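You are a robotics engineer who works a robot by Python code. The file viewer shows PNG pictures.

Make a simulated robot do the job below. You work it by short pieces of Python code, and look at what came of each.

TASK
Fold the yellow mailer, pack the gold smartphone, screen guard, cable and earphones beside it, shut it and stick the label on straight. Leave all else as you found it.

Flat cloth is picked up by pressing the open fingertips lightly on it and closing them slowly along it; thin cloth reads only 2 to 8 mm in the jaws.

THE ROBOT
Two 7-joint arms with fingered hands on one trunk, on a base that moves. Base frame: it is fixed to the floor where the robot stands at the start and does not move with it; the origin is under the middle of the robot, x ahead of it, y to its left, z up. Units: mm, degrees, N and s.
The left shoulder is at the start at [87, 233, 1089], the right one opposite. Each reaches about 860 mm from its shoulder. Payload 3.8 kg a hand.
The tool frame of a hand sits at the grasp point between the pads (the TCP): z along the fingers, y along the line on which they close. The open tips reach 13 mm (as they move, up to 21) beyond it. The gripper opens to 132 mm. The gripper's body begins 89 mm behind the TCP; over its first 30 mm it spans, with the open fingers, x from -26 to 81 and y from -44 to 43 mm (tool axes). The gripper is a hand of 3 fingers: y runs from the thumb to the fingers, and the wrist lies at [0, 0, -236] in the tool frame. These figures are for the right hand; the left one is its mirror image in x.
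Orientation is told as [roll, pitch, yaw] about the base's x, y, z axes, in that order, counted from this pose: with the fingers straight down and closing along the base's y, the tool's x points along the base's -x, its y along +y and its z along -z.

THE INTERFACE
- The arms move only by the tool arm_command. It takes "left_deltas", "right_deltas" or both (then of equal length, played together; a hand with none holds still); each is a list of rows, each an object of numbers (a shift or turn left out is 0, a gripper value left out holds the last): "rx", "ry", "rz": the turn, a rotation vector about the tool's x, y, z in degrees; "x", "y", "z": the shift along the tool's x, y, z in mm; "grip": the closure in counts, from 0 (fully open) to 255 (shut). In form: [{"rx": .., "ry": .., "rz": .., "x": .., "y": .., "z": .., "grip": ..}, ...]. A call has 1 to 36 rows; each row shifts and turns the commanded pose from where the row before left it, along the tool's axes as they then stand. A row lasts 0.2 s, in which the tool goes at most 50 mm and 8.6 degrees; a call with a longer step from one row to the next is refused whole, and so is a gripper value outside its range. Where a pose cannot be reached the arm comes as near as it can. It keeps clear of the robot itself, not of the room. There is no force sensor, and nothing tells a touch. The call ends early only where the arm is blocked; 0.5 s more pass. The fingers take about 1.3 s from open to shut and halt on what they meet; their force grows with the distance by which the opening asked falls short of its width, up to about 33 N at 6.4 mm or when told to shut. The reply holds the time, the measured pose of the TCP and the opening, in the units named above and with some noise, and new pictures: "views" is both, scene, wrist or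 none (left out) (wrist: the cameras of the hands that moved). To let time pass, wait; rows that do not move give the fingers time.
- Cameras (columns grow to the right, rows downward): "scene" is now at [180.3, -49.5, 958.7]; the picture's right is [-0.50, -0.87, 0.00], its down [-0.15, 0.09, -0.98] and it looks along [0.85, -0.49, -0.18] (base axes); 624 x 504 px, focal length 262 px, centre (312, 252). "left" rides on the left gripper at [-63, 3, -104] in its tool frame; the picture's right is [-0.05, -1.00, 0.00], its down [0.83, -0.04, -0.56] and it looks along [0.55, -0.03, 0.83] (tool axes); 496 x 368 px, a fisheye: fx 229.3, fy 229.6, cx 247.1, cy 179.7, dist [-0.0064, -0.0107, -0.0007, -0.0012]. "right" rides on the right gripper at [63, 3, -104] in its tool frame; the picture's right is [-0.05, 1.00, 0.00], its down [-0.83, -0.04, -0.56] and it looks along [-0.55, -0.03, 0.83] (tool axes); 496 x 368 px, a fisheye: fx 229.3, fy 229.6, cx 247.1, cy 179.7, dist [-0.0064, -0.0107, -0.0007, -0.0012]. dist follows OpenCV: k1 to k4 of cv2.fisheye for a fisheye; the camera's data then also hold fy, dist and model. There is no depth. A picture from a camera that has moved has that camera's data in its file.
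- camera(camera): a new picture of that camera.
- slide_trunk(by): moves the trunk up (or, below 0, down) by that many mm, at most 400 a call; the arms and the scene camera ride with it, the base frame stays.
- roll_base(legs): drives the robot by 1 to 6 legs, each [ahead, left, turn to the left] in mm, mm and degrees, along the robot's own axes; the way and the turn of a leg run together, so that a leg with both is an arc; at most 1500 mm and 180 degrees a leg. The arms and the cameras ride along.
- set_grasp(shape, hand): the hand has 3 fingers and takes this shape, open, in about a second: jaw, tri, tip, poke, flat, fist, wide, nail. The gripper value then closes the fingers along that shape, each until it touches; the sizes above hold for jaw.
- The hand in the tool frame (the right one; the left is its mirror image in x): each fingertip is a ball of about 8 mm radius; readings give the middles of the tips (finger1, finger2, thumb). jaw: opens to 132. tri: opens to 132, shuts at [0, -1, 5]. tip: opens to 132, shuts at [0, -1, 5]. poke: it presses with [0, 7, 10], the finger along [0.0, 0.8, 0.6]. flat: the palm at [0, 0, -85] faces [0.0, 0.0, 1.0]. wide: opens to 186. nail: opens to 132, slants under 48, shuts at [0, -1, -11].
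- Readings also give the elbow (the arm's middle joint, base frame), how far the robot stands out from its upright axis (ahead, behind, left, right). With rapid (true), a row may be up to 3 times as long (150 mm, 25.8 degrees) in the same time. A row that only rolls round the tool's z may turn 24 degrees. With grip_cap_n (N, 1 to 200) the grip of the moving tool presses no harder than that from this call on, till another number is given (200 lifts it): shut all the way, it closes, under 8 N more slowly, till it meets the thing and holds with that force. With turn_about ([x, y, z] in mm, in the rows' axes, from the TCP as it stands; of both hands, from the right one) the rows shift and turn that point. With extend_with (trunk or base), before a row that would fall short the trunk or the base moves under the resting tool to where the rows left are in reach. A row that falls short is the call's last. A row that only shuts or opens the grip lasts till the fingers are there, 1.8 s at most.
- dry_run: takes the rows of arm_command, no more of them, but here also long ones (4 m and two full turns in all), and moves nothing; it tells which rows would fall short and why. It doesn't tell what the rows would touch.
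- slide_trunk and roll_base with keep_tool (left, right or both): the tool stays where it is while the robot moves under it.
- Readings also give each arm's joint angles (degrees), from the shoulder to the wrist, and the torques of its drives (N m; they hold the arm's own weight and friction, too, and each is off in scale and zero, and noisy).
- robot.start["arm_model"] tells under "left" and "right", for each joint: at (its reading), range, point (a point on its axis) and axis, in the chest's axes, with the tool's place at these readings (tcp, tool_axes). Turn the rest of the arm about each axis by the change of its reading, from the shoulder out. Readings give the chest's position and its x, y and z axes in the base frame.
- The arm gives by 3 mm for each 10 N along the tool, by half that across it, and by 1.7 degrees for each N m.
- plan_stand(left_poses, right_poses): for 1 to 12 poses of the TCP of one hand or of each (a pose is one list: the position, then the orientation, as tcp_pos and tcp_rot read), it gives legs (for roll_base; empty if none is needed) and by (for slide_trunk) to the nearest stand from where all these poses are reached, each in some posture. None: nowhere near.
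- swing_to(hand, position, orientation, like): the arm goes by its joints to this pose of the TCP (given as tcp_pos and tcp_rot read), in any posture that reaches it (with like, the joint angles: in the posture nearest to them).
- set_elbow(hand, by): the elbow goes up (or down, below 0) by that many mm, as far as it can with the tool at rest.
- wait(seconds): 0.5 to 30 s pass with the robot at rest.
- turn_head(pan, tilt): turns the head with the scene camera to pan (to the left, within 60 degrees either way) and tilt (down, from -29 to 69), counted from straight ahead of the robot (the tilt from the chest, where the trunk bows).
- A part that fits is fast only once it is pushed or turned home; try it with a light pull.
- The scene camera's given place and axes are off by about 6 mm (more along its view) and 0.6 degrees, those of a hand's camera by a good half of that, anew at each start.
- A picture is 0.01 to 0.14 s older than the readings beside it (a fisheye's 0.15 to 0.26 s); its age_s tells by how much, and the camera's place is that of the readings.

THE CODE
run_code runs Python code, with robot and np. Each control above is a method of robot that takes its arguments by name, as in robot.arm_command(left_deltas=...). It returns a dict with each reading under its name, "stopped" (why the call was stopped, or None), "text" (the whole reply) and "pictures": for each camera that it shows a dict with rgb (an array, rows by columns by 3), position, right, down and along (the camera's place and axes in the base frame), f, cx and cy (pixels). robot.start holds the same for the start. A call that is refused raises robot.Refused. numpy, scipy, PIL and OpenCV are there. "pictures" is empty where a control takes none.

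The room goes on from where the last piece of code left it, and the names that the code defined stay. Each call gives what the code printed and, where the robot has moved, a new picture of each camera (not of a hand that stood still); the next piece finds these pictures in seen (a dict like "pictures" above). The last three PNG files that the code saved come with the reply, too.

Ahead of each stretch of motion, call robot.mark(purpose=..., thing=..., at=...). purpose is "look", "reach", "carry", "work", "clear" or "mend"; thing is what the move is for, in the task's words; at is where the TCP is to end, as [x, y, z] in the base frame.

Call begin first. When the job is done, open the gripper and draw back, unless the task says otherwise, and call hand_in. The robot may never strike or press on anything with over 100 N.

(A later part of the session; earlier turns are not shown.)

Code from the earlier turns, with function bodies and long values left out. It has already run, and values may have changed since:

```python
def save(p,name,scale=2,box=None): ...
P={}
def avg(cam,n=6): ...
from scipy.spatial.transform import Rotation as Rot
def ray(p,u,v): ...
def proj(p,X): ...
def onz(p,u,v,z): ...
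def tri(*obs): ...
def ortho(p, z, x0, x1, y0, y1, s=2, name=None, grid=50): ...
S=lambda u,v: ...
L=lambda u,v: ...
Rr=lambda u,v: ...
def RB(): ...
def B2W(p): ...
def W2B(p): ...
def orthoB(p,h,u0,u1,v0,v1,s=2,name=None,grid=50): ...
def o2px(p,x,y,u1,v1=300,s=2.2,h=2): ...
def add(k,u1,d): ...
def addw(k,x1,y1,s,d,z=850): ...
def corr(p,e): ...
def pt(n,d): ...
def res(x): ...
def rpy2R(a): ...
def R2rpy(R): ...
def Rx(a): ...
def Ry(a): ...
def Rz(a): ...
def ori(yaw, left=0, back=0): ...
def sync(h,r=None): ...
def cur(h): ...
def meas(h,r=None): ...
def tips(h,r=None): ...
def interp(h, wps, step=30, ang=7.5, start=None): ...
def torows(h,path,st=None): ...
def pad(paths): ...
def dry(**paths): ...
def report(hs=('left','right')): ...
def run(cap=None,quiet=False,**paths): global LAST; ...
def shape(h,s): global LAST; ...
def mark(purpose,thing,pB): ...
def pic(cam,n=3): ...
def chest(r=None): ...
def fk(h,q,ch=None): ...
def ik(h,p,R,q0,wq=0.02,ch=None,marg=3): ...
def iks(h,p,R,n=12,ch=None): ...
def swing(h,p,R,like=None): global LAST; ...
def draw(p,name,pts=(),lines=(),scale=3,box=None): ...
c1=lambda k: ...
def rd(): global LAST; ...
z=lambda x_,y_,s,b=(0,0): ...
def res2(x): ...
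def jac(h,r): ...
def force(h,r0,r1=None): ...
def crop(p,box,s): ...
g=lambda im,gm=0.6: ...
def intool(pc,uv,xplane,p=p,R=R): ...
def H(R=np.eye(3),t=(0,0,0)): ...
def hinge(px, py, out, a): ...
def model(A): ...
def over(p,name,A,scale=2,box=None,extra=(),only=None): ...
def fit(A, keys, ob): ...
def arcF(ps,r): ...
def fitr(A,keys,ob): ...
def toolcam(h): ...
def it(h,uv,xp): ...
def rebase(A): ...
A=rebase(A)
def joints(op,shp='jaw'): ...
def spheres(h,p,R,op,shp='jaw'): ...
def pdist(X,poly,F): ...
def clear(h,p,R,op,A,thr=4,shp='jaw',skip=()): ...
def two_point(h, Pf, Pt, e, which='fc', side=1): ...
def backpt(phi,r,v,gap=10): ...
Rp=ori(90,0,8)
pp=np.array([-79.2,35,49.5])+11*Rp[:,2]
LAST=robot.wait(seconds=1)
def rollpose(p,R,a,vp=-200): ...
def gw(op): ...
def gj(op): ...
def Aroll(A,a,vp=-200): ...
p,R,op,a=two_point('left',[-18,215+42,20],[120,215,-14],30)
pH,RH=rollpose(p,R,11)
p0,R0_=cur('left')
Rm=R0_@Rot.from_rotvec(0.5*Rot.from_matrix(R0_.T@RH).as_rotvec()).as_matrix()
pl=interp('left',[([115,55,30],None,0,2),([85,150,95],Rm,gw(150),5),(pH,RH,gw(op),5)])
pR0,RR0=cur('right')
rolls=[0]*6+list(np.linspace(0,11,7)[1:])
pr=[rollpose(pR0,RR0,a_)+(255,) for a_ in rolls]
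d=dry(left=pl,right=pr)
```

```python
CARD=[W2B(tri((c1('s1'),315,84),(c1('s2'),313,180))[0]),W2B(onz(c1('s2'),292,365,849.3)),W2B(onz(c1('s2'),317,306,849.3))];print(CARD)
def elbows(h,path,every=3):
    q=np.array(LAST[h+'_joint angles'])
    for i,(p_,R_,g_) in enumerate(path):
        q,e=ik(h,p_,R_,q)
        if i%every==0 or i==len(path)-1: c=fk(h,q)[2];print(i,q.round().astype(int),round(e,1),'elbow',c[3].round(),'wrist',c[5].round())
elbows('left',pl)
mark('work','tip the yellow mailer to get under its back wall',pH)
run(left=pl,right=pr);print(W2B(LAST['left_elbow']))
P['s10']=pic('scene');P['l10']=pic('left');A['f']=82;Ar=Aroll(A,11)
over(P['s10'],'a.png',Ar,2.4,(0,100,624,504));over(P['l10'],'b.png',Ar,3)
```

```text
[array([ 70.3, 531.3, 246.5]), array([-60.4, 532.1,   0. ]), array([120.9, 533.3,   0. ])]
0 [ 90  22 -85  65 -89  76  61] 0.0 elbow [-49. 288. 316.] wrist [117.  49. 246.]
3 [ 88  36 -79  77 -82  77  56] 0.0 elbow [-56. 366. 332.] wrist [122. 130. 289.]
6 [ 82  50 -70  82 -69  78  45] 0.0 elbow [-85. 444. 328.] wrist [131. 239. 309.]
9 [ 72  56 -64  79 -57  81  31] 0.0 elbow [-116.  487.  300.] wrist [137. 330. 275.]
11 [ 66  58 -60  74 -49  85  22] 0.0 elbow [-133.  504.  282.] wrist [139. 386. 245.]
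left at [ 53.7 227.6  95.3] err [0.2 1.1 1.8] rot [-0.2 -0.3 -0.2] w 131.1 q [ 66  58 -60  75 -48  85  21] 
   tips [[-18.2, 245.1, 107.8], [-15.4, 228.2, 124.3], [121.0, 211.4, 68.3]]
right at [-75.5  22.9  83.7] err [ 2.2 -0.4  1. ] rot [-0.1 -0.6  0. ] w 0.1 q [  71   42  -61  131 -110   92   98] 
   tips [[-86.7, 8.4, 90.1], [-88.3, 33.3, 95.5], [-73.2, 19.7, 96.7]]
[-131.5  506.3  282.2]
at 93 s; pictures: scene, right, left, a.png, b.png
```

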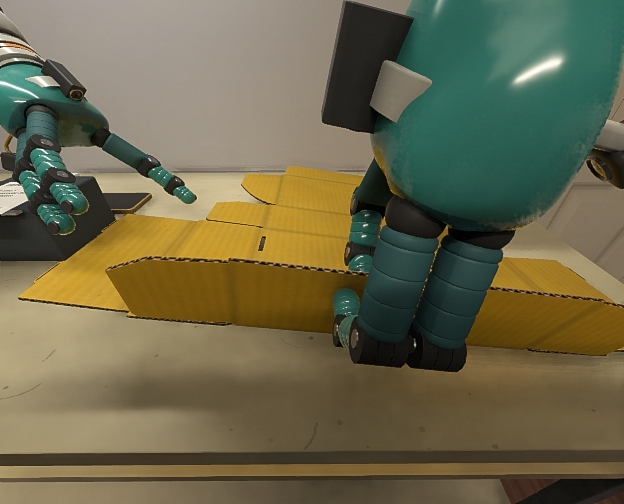

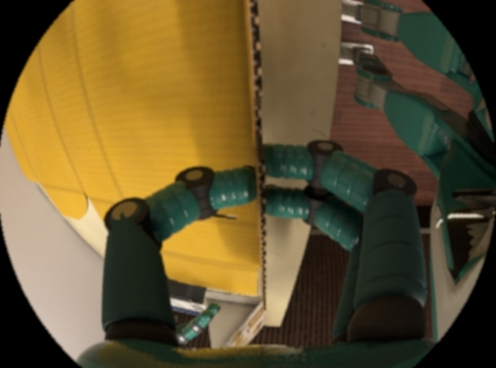

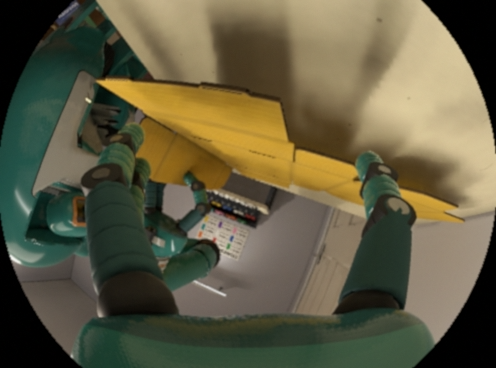

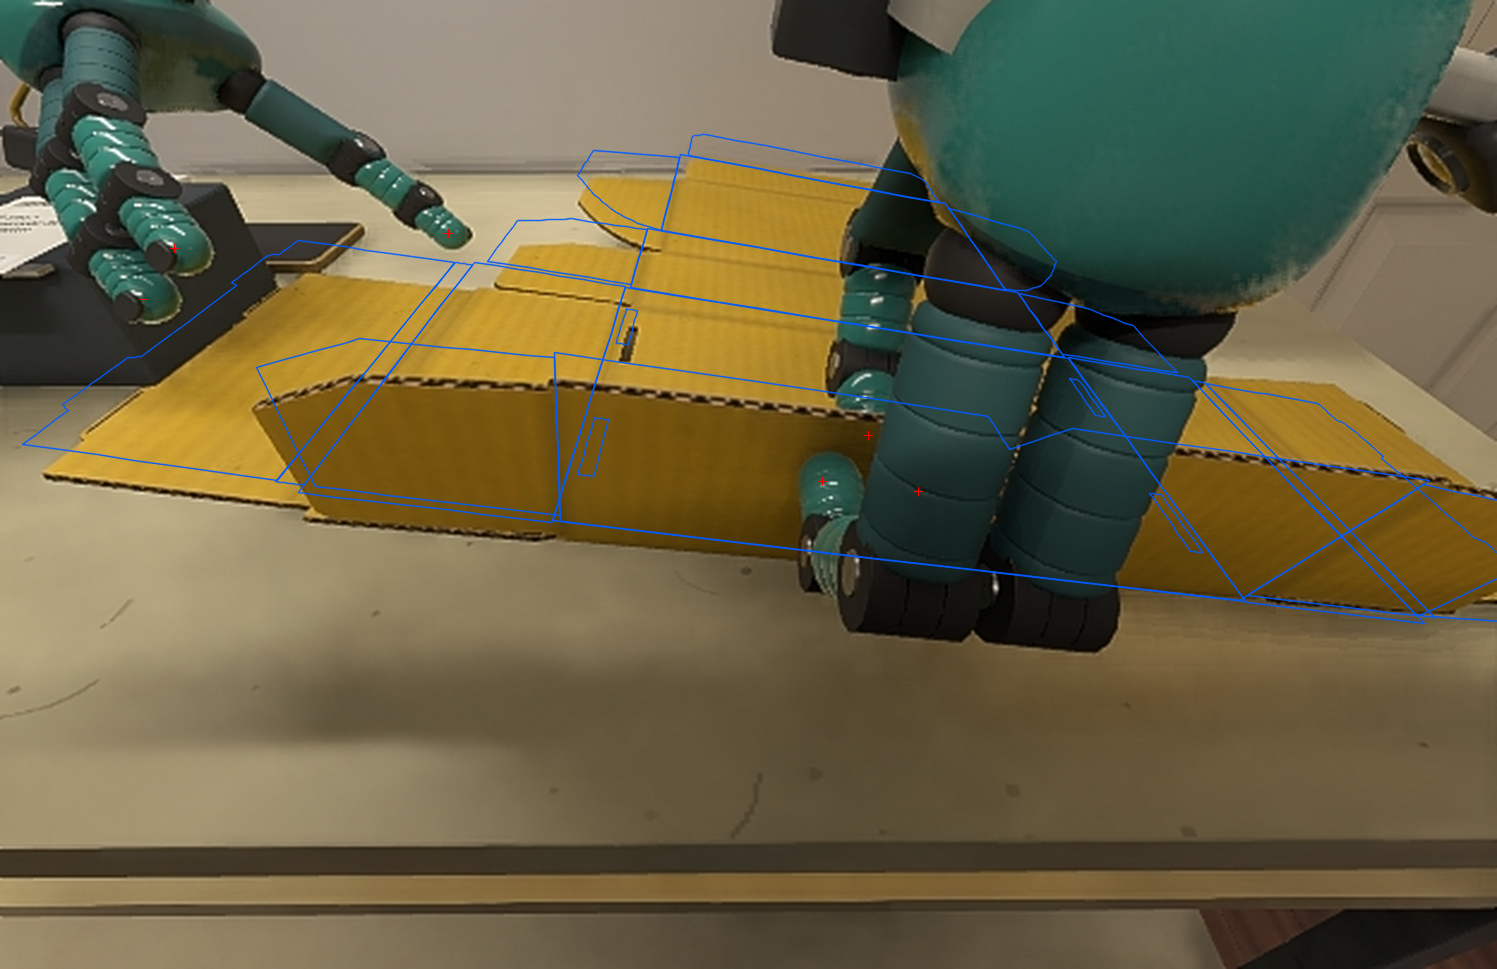

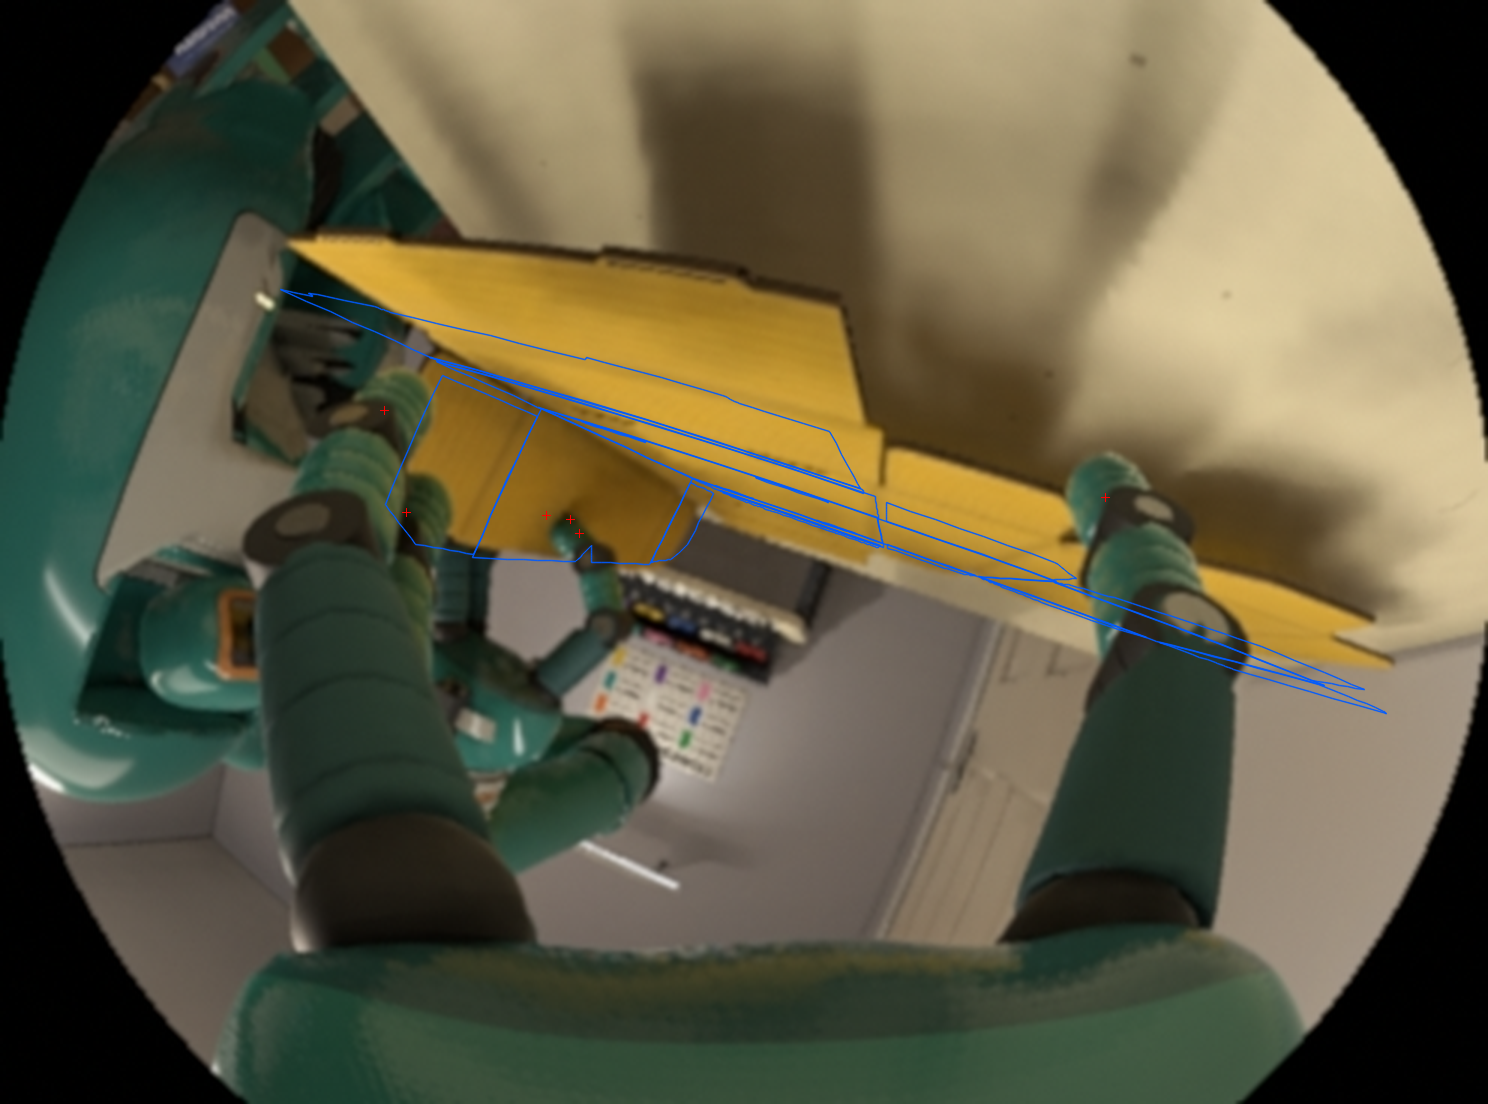

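```python
b=(0,100);ps=P['s10'];pl_=P['l10'];Z=lambda x_,y_:z(x_,y_,2.4,b)
ob=[(ps,'iL',(66.7,66.4),Z(45,474)),(ps,'iL',(66.7,-66.4),Z(303,273)),(ps,'oL',(70.5,72),Z(304,516)),(ps,'oL',(0,72),Z(553,535)),(ps,'f',(69.7,-113.3),Z(552,381)),(ps,'ebL',(67.5,3.5),Z(494,285)),(ps,'ebL',(67.5,51),Z(520,247)),(ps,'dL',(60,-113),Z(589,179)),(ps,'dL',(60,-61),Z(579,204)),(ps,'efL',(67.5,51),Z(254,405)),
(pl_,'iL',(66.7,66.4),z(287,241,3)),(pl_,'iL',(66.7,-66.4),z(840,306,3)),(pl_,'ebL',(67.5,3.5),z(888,449,3)),(pl_,'oL',(70.5,-72),z(884,430,3)),(pl_,'dL',(60,-113),z(1375,622,3))]
PO_=lambda k:None
ob=[(a,k,((c[0],-abs(c[1])) if k=='ebL' else c),uv) for a,k,c,uv in ob]
Ar=fit(Ar,['u','v','w','th','roll','pitch','f','b','lid','oL'],ob)
m,F=model(Ar);print(m['ebL'],m['b'],m['iL'][[1,10]],m['oL'])
```

```text
{'u': -1.7, 'v': -4.1, 'w': 31.3, 'th': 0.3, 'roll': 10.2, 'pitch': 3.6, 'f': 75.7, 'b': 3.3, 'lid': -3.6, 'oL': -2.0} res [-3.2  3.4  1.1  4.   0.1  0.7  1.1  0.6 -0.1  0.5 -2.1  1.8 -1.3  0.   0.7  0.9 -1.3 -0.2 -0.5 -3.   2.9  2.2  2.   0.7  1.2  0.2 -0.3  0.9  0.6  0.5]
[[ 72.5 108.7  48.9]
 [ 72.1 175.1  60.8]
 [119.6 175.5  60.6]
 [133.7 150.5  56. ]
 [137.  109.1  48.6]
 [ 72.5 108.7  48.9]] [[  70.3 -114.4    8.9]
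 [ 140.  -113.9    8.5]
 [ 138.7  109.2   48.6]
 [  69.   108.7   48.9]
 [  70.3 -114.4    8.9]] [[ 62.7 254.   70.1]
 [-69.8 251.7  78.4]] [[ 69.5 110.8  49.3]
 [ 68.9 180.6  59.3]
 [-74.8 178.1  68.2]
 [-74.2 108.4  58.2]
 [ 69.5 110.8  49.3]]
at 93 s; pictures: none, as the robot has not moved
```

```python
wps=[]
for Pf,Pt,n in[([-16,243,92],[120,203,40],3),([-18,190,82],[119,150,33],3),([-18,136,73],[118,93,27],4)]:
    p,R,op,a=two_point('left',Pf,Pt,38);wps.append((p,R,gw(op),n));print(round(op),a,clear('left',p,R,op,Ar,6))
pl=interp('left',wps);d=dry(left=pl)
if not any('short' in k for k in d):
    mark('reach','back wall of the yellow mailer',wps[-1][0])
    run(left=pl)
    P['s10']=pic('scene');P['l10']=pic('left')
    over(P['s10'],'a.png',Ar,2.4,(0,100,624,504));over(P['l10'],'b.png',Ar,3)
```

```text
135 -33.0 {}
134 -31.75 {'thL0:ebL': 4, 'thL1:ebL': -5}
133 -32.25 {'thL0:b': -1, 'thL1:b': -6, 'thL1:lid': 5, 'thL0:ebL': 2, 'thL1:ebL': -10, 'thL2:ebL': 1, 'thL1:dL': 5}
every row is in reach
left fingertips at the last pose, as now bent (base frame): [[579.0, -224.0, 922.0], [585.0, -241.0, 938.0], [720.0, -247.0, 877.0]]
left at [ 52.2 113.3  57.3] err [-0.3  0.1  0.3] rot [-0.1  0.   0.2] w 131.8 q [ 68  43 -63  70 -52  79  26] 
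   tips [[-17.8, 134.8, 73.9], [-16.1, 119.6, 90.2], [117.6, 93.7, 27.9]]
at 95 s; pictures: scene, left, a.png, b.png
```

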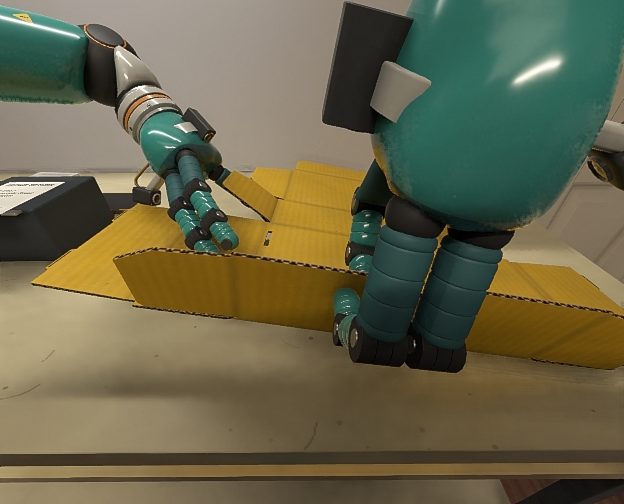

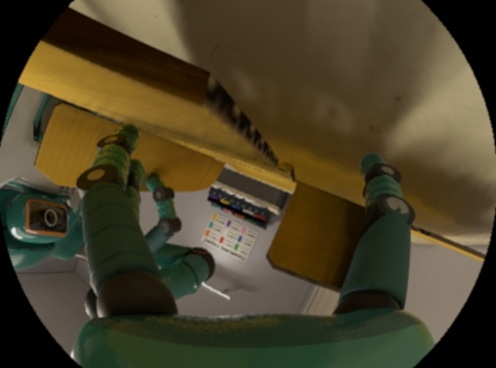

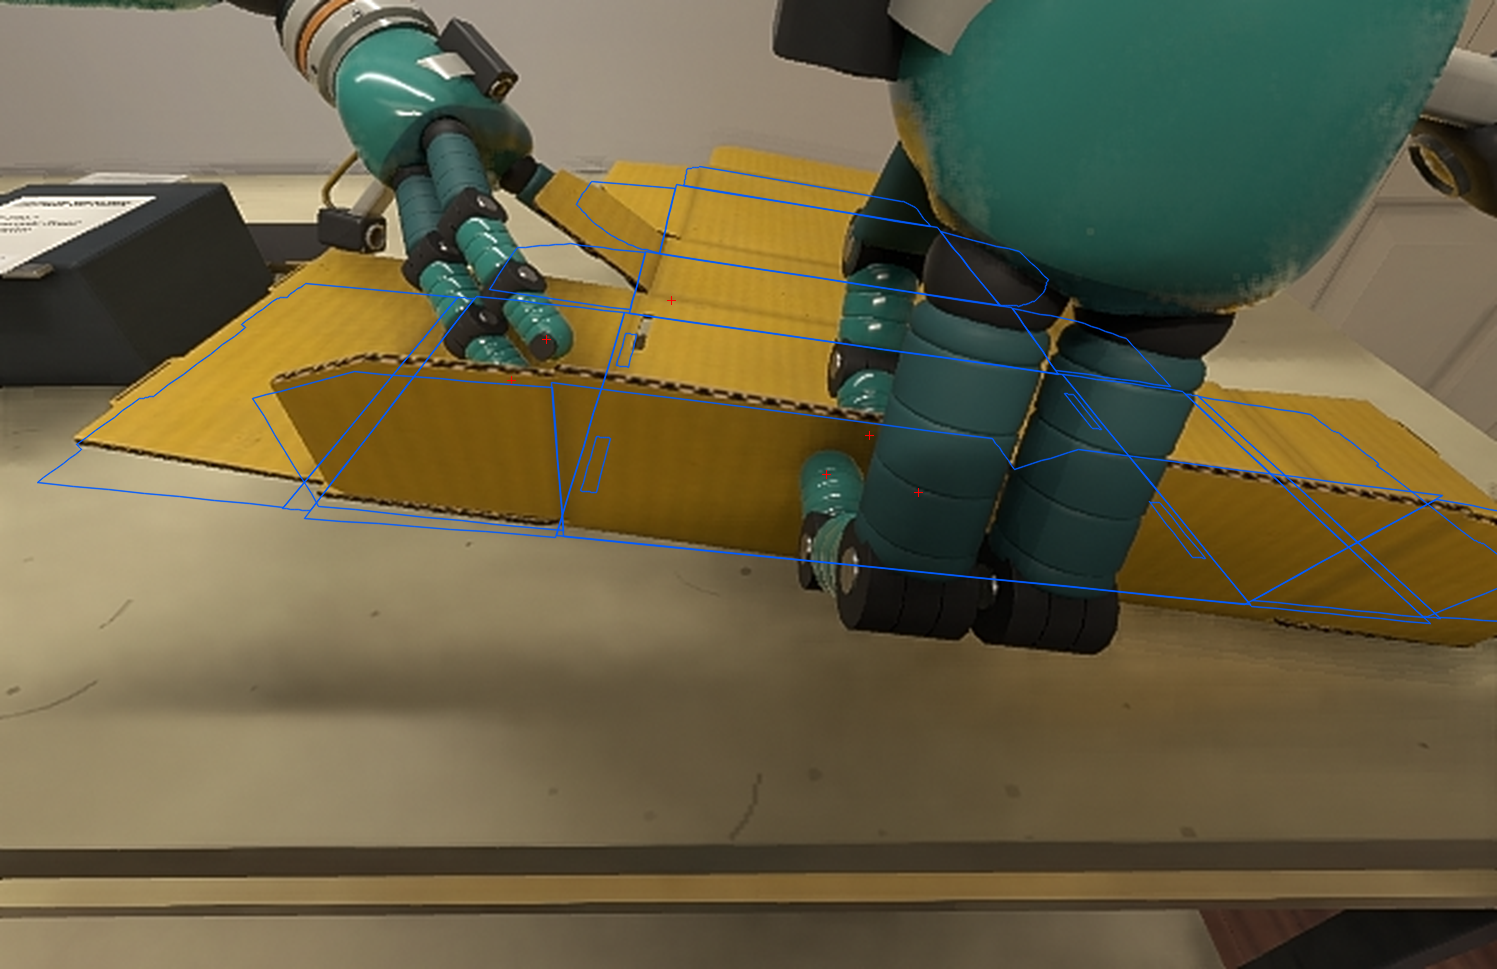

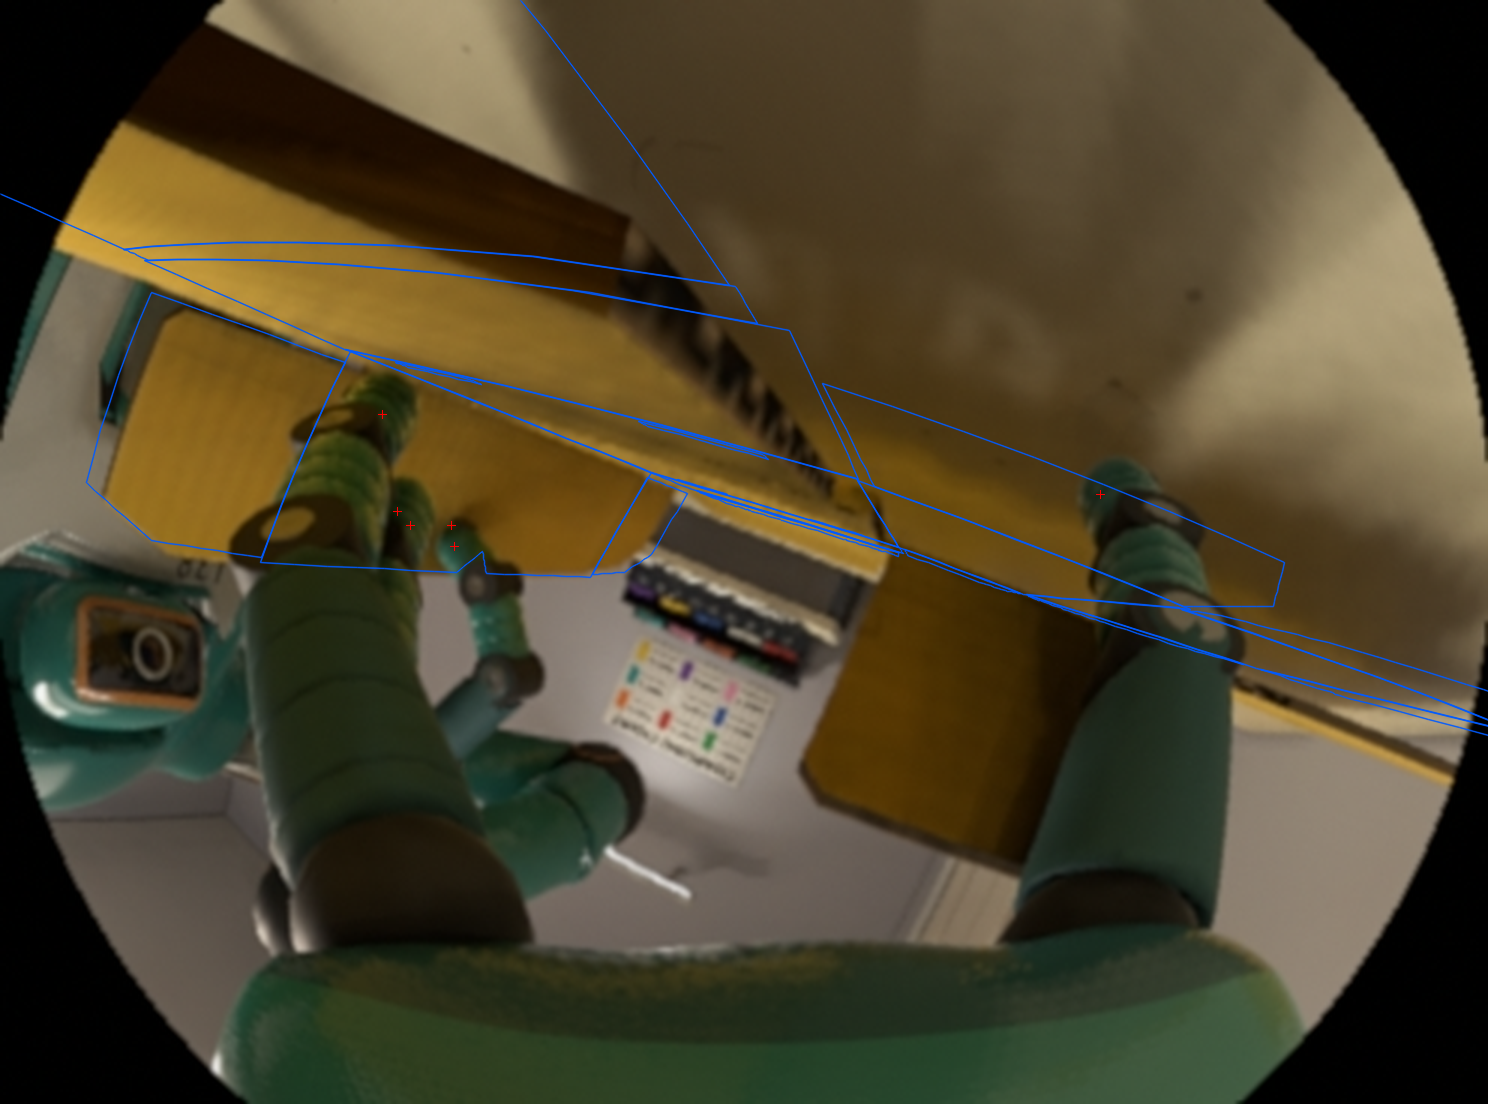

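```python
ps=P['s10'];pl_=P['l10']
ob=[(ps,'iL',(66.7,66.4),Z(76,439)),(ps,'iL',(66.7,-66.4),Z(331,250)),(ps,'oL',(70.5,72),Z(318,492)),(ps,'oL',(0,72),Z(558,521)),(ps,'f',(69.7,-113.3),Z(556,366)),(ps,'ebL',(0,-3.5),Z(646,291)),(ps,'dL',(60,-113),Z(617,162)),(ps,'efL',(67.5,51),Z(270,382)),(ps,'base',(38,109.7),Z(643,331)),(ps,'iR',(66.7,66.4),Z(1366,402)),(ps,'ebL',(67.5,-3.5),Z(531,203)),
(pl_,'oL',(70.5,-72),z(612,315,3)),(pl_,'oL',(0,-72),z(880,540,3)),(pl_,'ebL',(67.5,-3.5),z(800,790,3))]
Ar=fit(dict(Ar,ebL=35),['u','v','w','th','roll','pitch','f','b','oL','ebL'],ob)
m,F=model(Ar);print(m['b'],m['base']);print((np.linalg.inv(F['b'])@np.r_[tips('left')[2],1]))
over(ps,'a.png',Ar,2.4,(0,100,624,504))
```

```text
{'u': -1.5, 'v': -9.0, 'w': 38.2, 'th': -2.5, 'roll': 8.3, 'pitch': 0.9, 'f': 78.6, 'b': -1.3, 'oL': 0.9, 'ebL': 32.0} res [-0.4  1.4  0.6  0.8  1.6 -0.8  1.2  0.2 -4.4  0.   0.7  0.3 -0.4  7.   0.2 -0.5 -0.4  0.5 -0.5  0.  -1.5  0.9 84.4 54.7 -1.4 -2.  -3.2  0.1]
[[  65.1 -124.    22.7]
 [ 134.6 -126.7   20. ]
 [ 144.5   97.3   52.8]
 [  74.9  100.    55.5]
 [  65.1 -124.    22.7]] [[ -77.9 -120.2   24.6]
 [  65.  -126.2   22.4]
 [  75.   102.2   55.8]
 [ -67.9  108.1   58.1]
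 [ -77.9 -120.2   24.6]]
[ 43.9 104.9 -25.    1. ]
at 95 s; pictures: a.png
```

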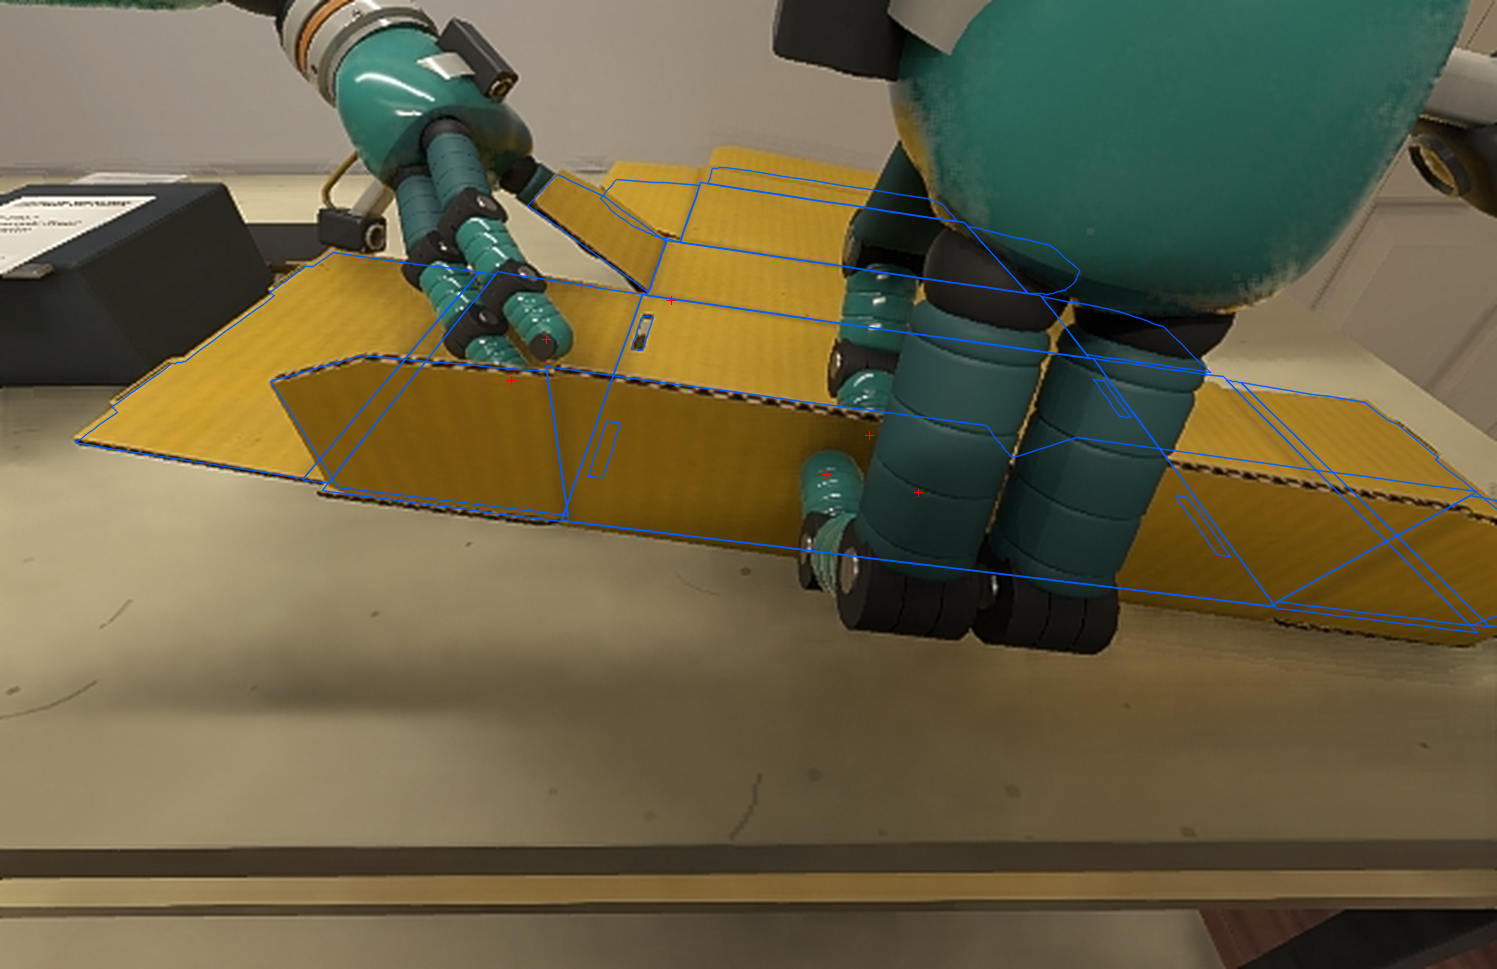

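```python
p,R,op,a=two_point('left',[-17,138,6],backpt(30,50,85),37);print(op,a)
pl=interp('left',[(p,R,gw(op),8)])
pr=[rollpose(pR0,RR0,a_)+(255,) for a_ in list(np.linspace(11,0,7)[1:])+[0,0]]
d=dry(left=pl,right=pr)
if not any('short' in k for k in d):
    mark('work','fold up the back wall of the yellow mailer',p);r0=LAST
    run(left=pl,right=pr);print(force('left',r0))
    P['s10']=pic('scene');P['l10']=pic('left');A=dict(A,b=35,ebL=35,th=-2,v=-3)
    over(P['s10'],'a.png',A,2.4,(0,0,624,404));over(P['l10'],'b.png',A,3)
```

```text
130.73737375254828 -17.5
every row is in reach
left fingertips at the last pose, as now bent (base frame): [[579.0, -221.0, 856.0], [575.0, -235.0, 875.0], [724.0, -254.0, 869.0]]
right fingertips at the last pose, as now bent (base frame): [[524.0, -346.0, 898.0], [521.0, -322.0, 899.0], [536.0, -332.0, 902.0]]
left at [ 54.3 112.1  27.9] err [2.9 0.2 7.9] rot [0.5 2.4 0.8] w 131.8 q [ 60  47 -60  78 -55  66   8] 
   tips [[-17.2, 138.7, 17.7], [-18.9, 123.7, 35.9], [123.4, 86.7, 23.9]]
right at [-75.   34.1  39.8] err [ 2.7 -0.9  1.2] rot [ 0.1 -0.4 -0.6] w 0.4 q [  74   32  -70  123 -114   97  101] 
   tips [[-87.7, 21.4, 48.2], [-86.4, 45.9, 50.9], [-72.9, 34.5, 54.7]]
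[ 0.7  2.3 13.9]
at 97 s; pictures: scene, right, left, a.png, b.png
```

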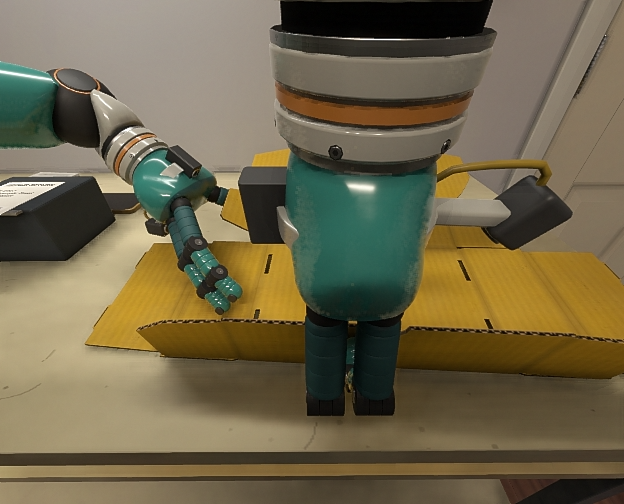

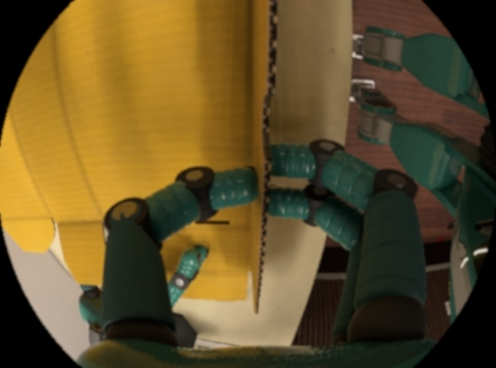

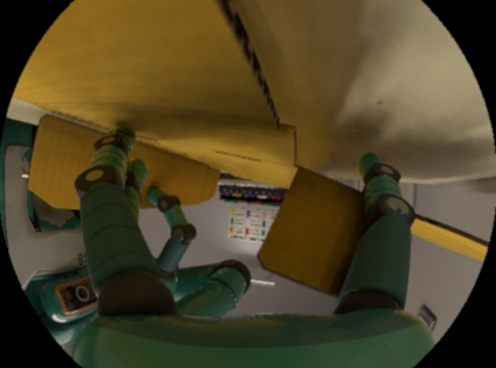

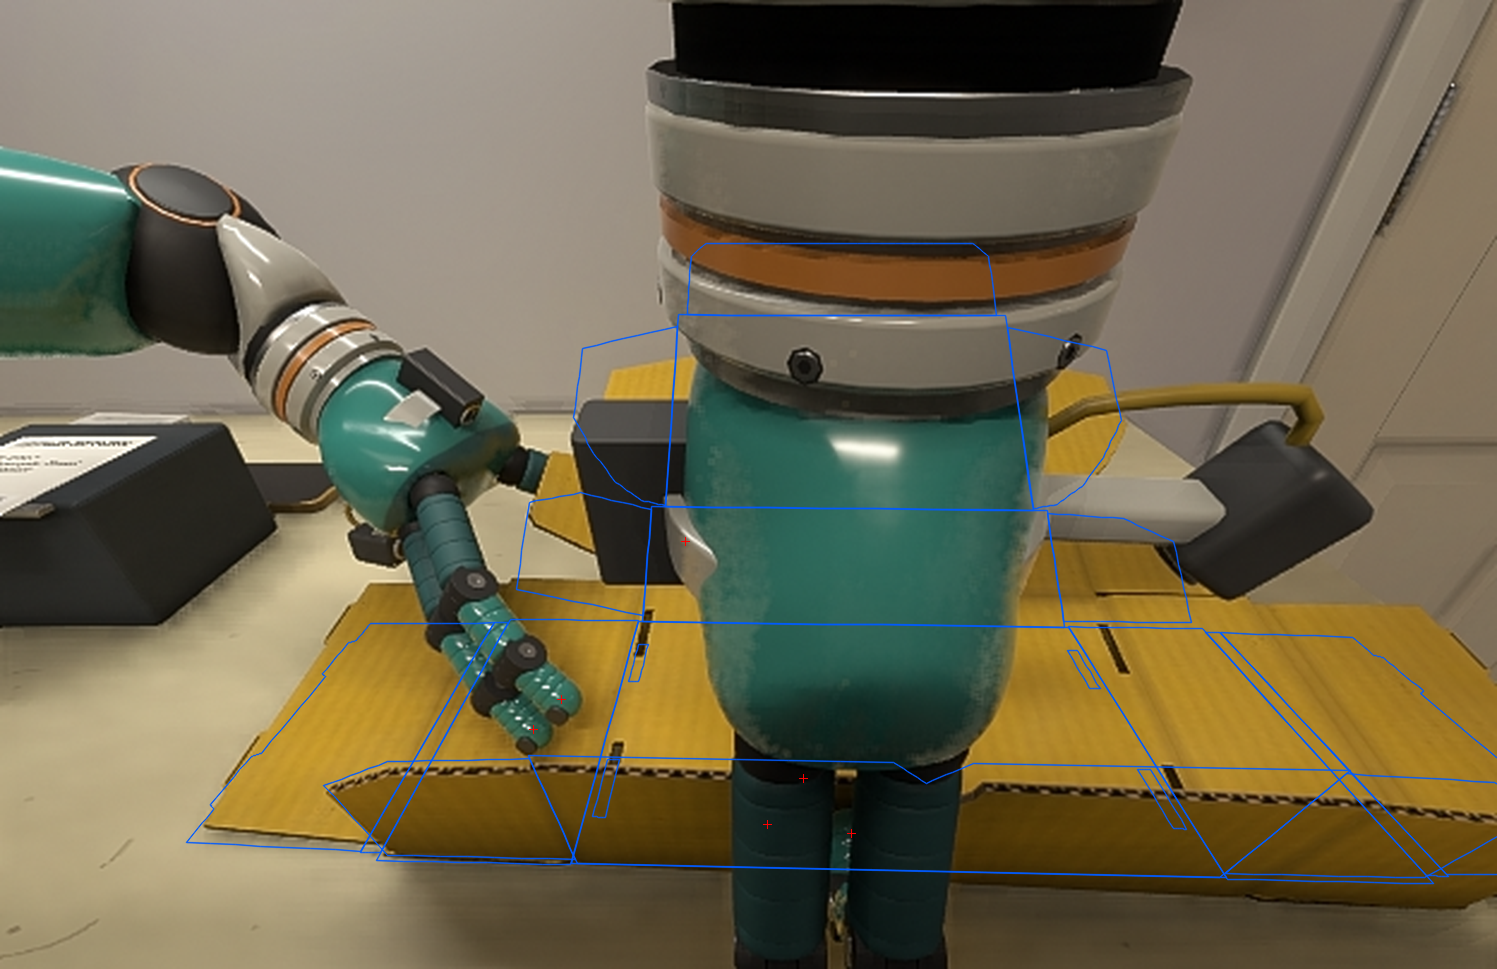

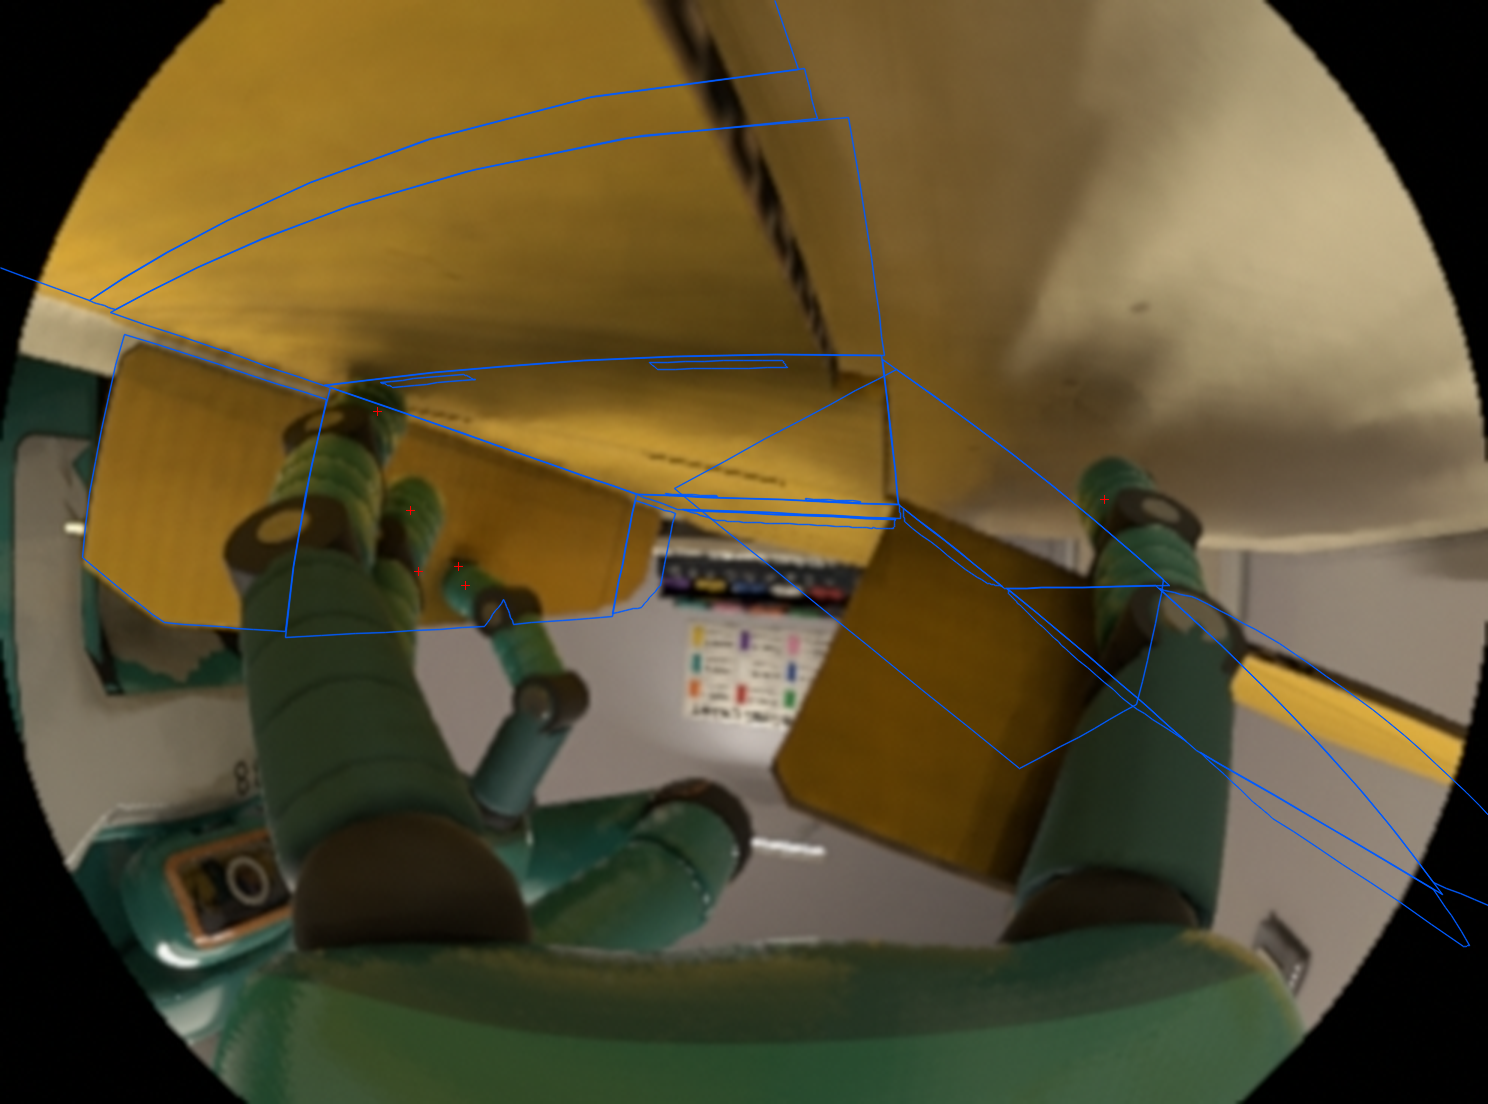

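```python
p,R,op,a=two_point('left',[6,139,-2],backpt(28,52,84),39);print(op,a,p)
p1,R1_,op1,a=two_point('left',[6,139,9],backpt(28,52,84),39)
print(clear('left',p+[0,0,7],R,op,dict(A,b=35,ebL=35),8))
run(left=interp('left',[(p1,R1_,gw(op1),4),(p,R,gw(op),4)]));print(force('left',r0))
P['s10']=pic('scene');P['l10']=pic('left')
over(P['s10'],'a.png',A,2.4,(0,0,624,404));over(P['l10'],'b.png',A,3)
```

```text
113.40464100060225 -18.25 [ 63.5 111.8  15.6]
{'thtip:b': -1, 'thL0:b': -8, 'thL1:b': -11, 'thL0:lid': -1, 'thL1:lid': -6, 'thL0:ebL': 2, 'thL1:ebL': -8, 'thL2:ebL': -2, 'fctip:oL': -5, 'fcL0:oL': -1, 'fcL1:oL': 6, 'thL0:dL': 1, 'thL1:dL': -6, 'thL2:dL': 4, 'fctip:table': -3, 'fcL0:table': 1}
left at [ 62.1 112.2  26.8] err [-1.5  0.4 11.2] rot [1.  5.4 1.7] w 108.4 q [ 63  45 -61  74 -56  70   6] 
   tips [[-5.7, 144.7, 17.3], [0.4, 122.1, 32.5], [113.7, 88.4, 22.2]]
[-9.2  2.1 22.6]
at 100 s; pictures: scene, left, a.png, b.png
```

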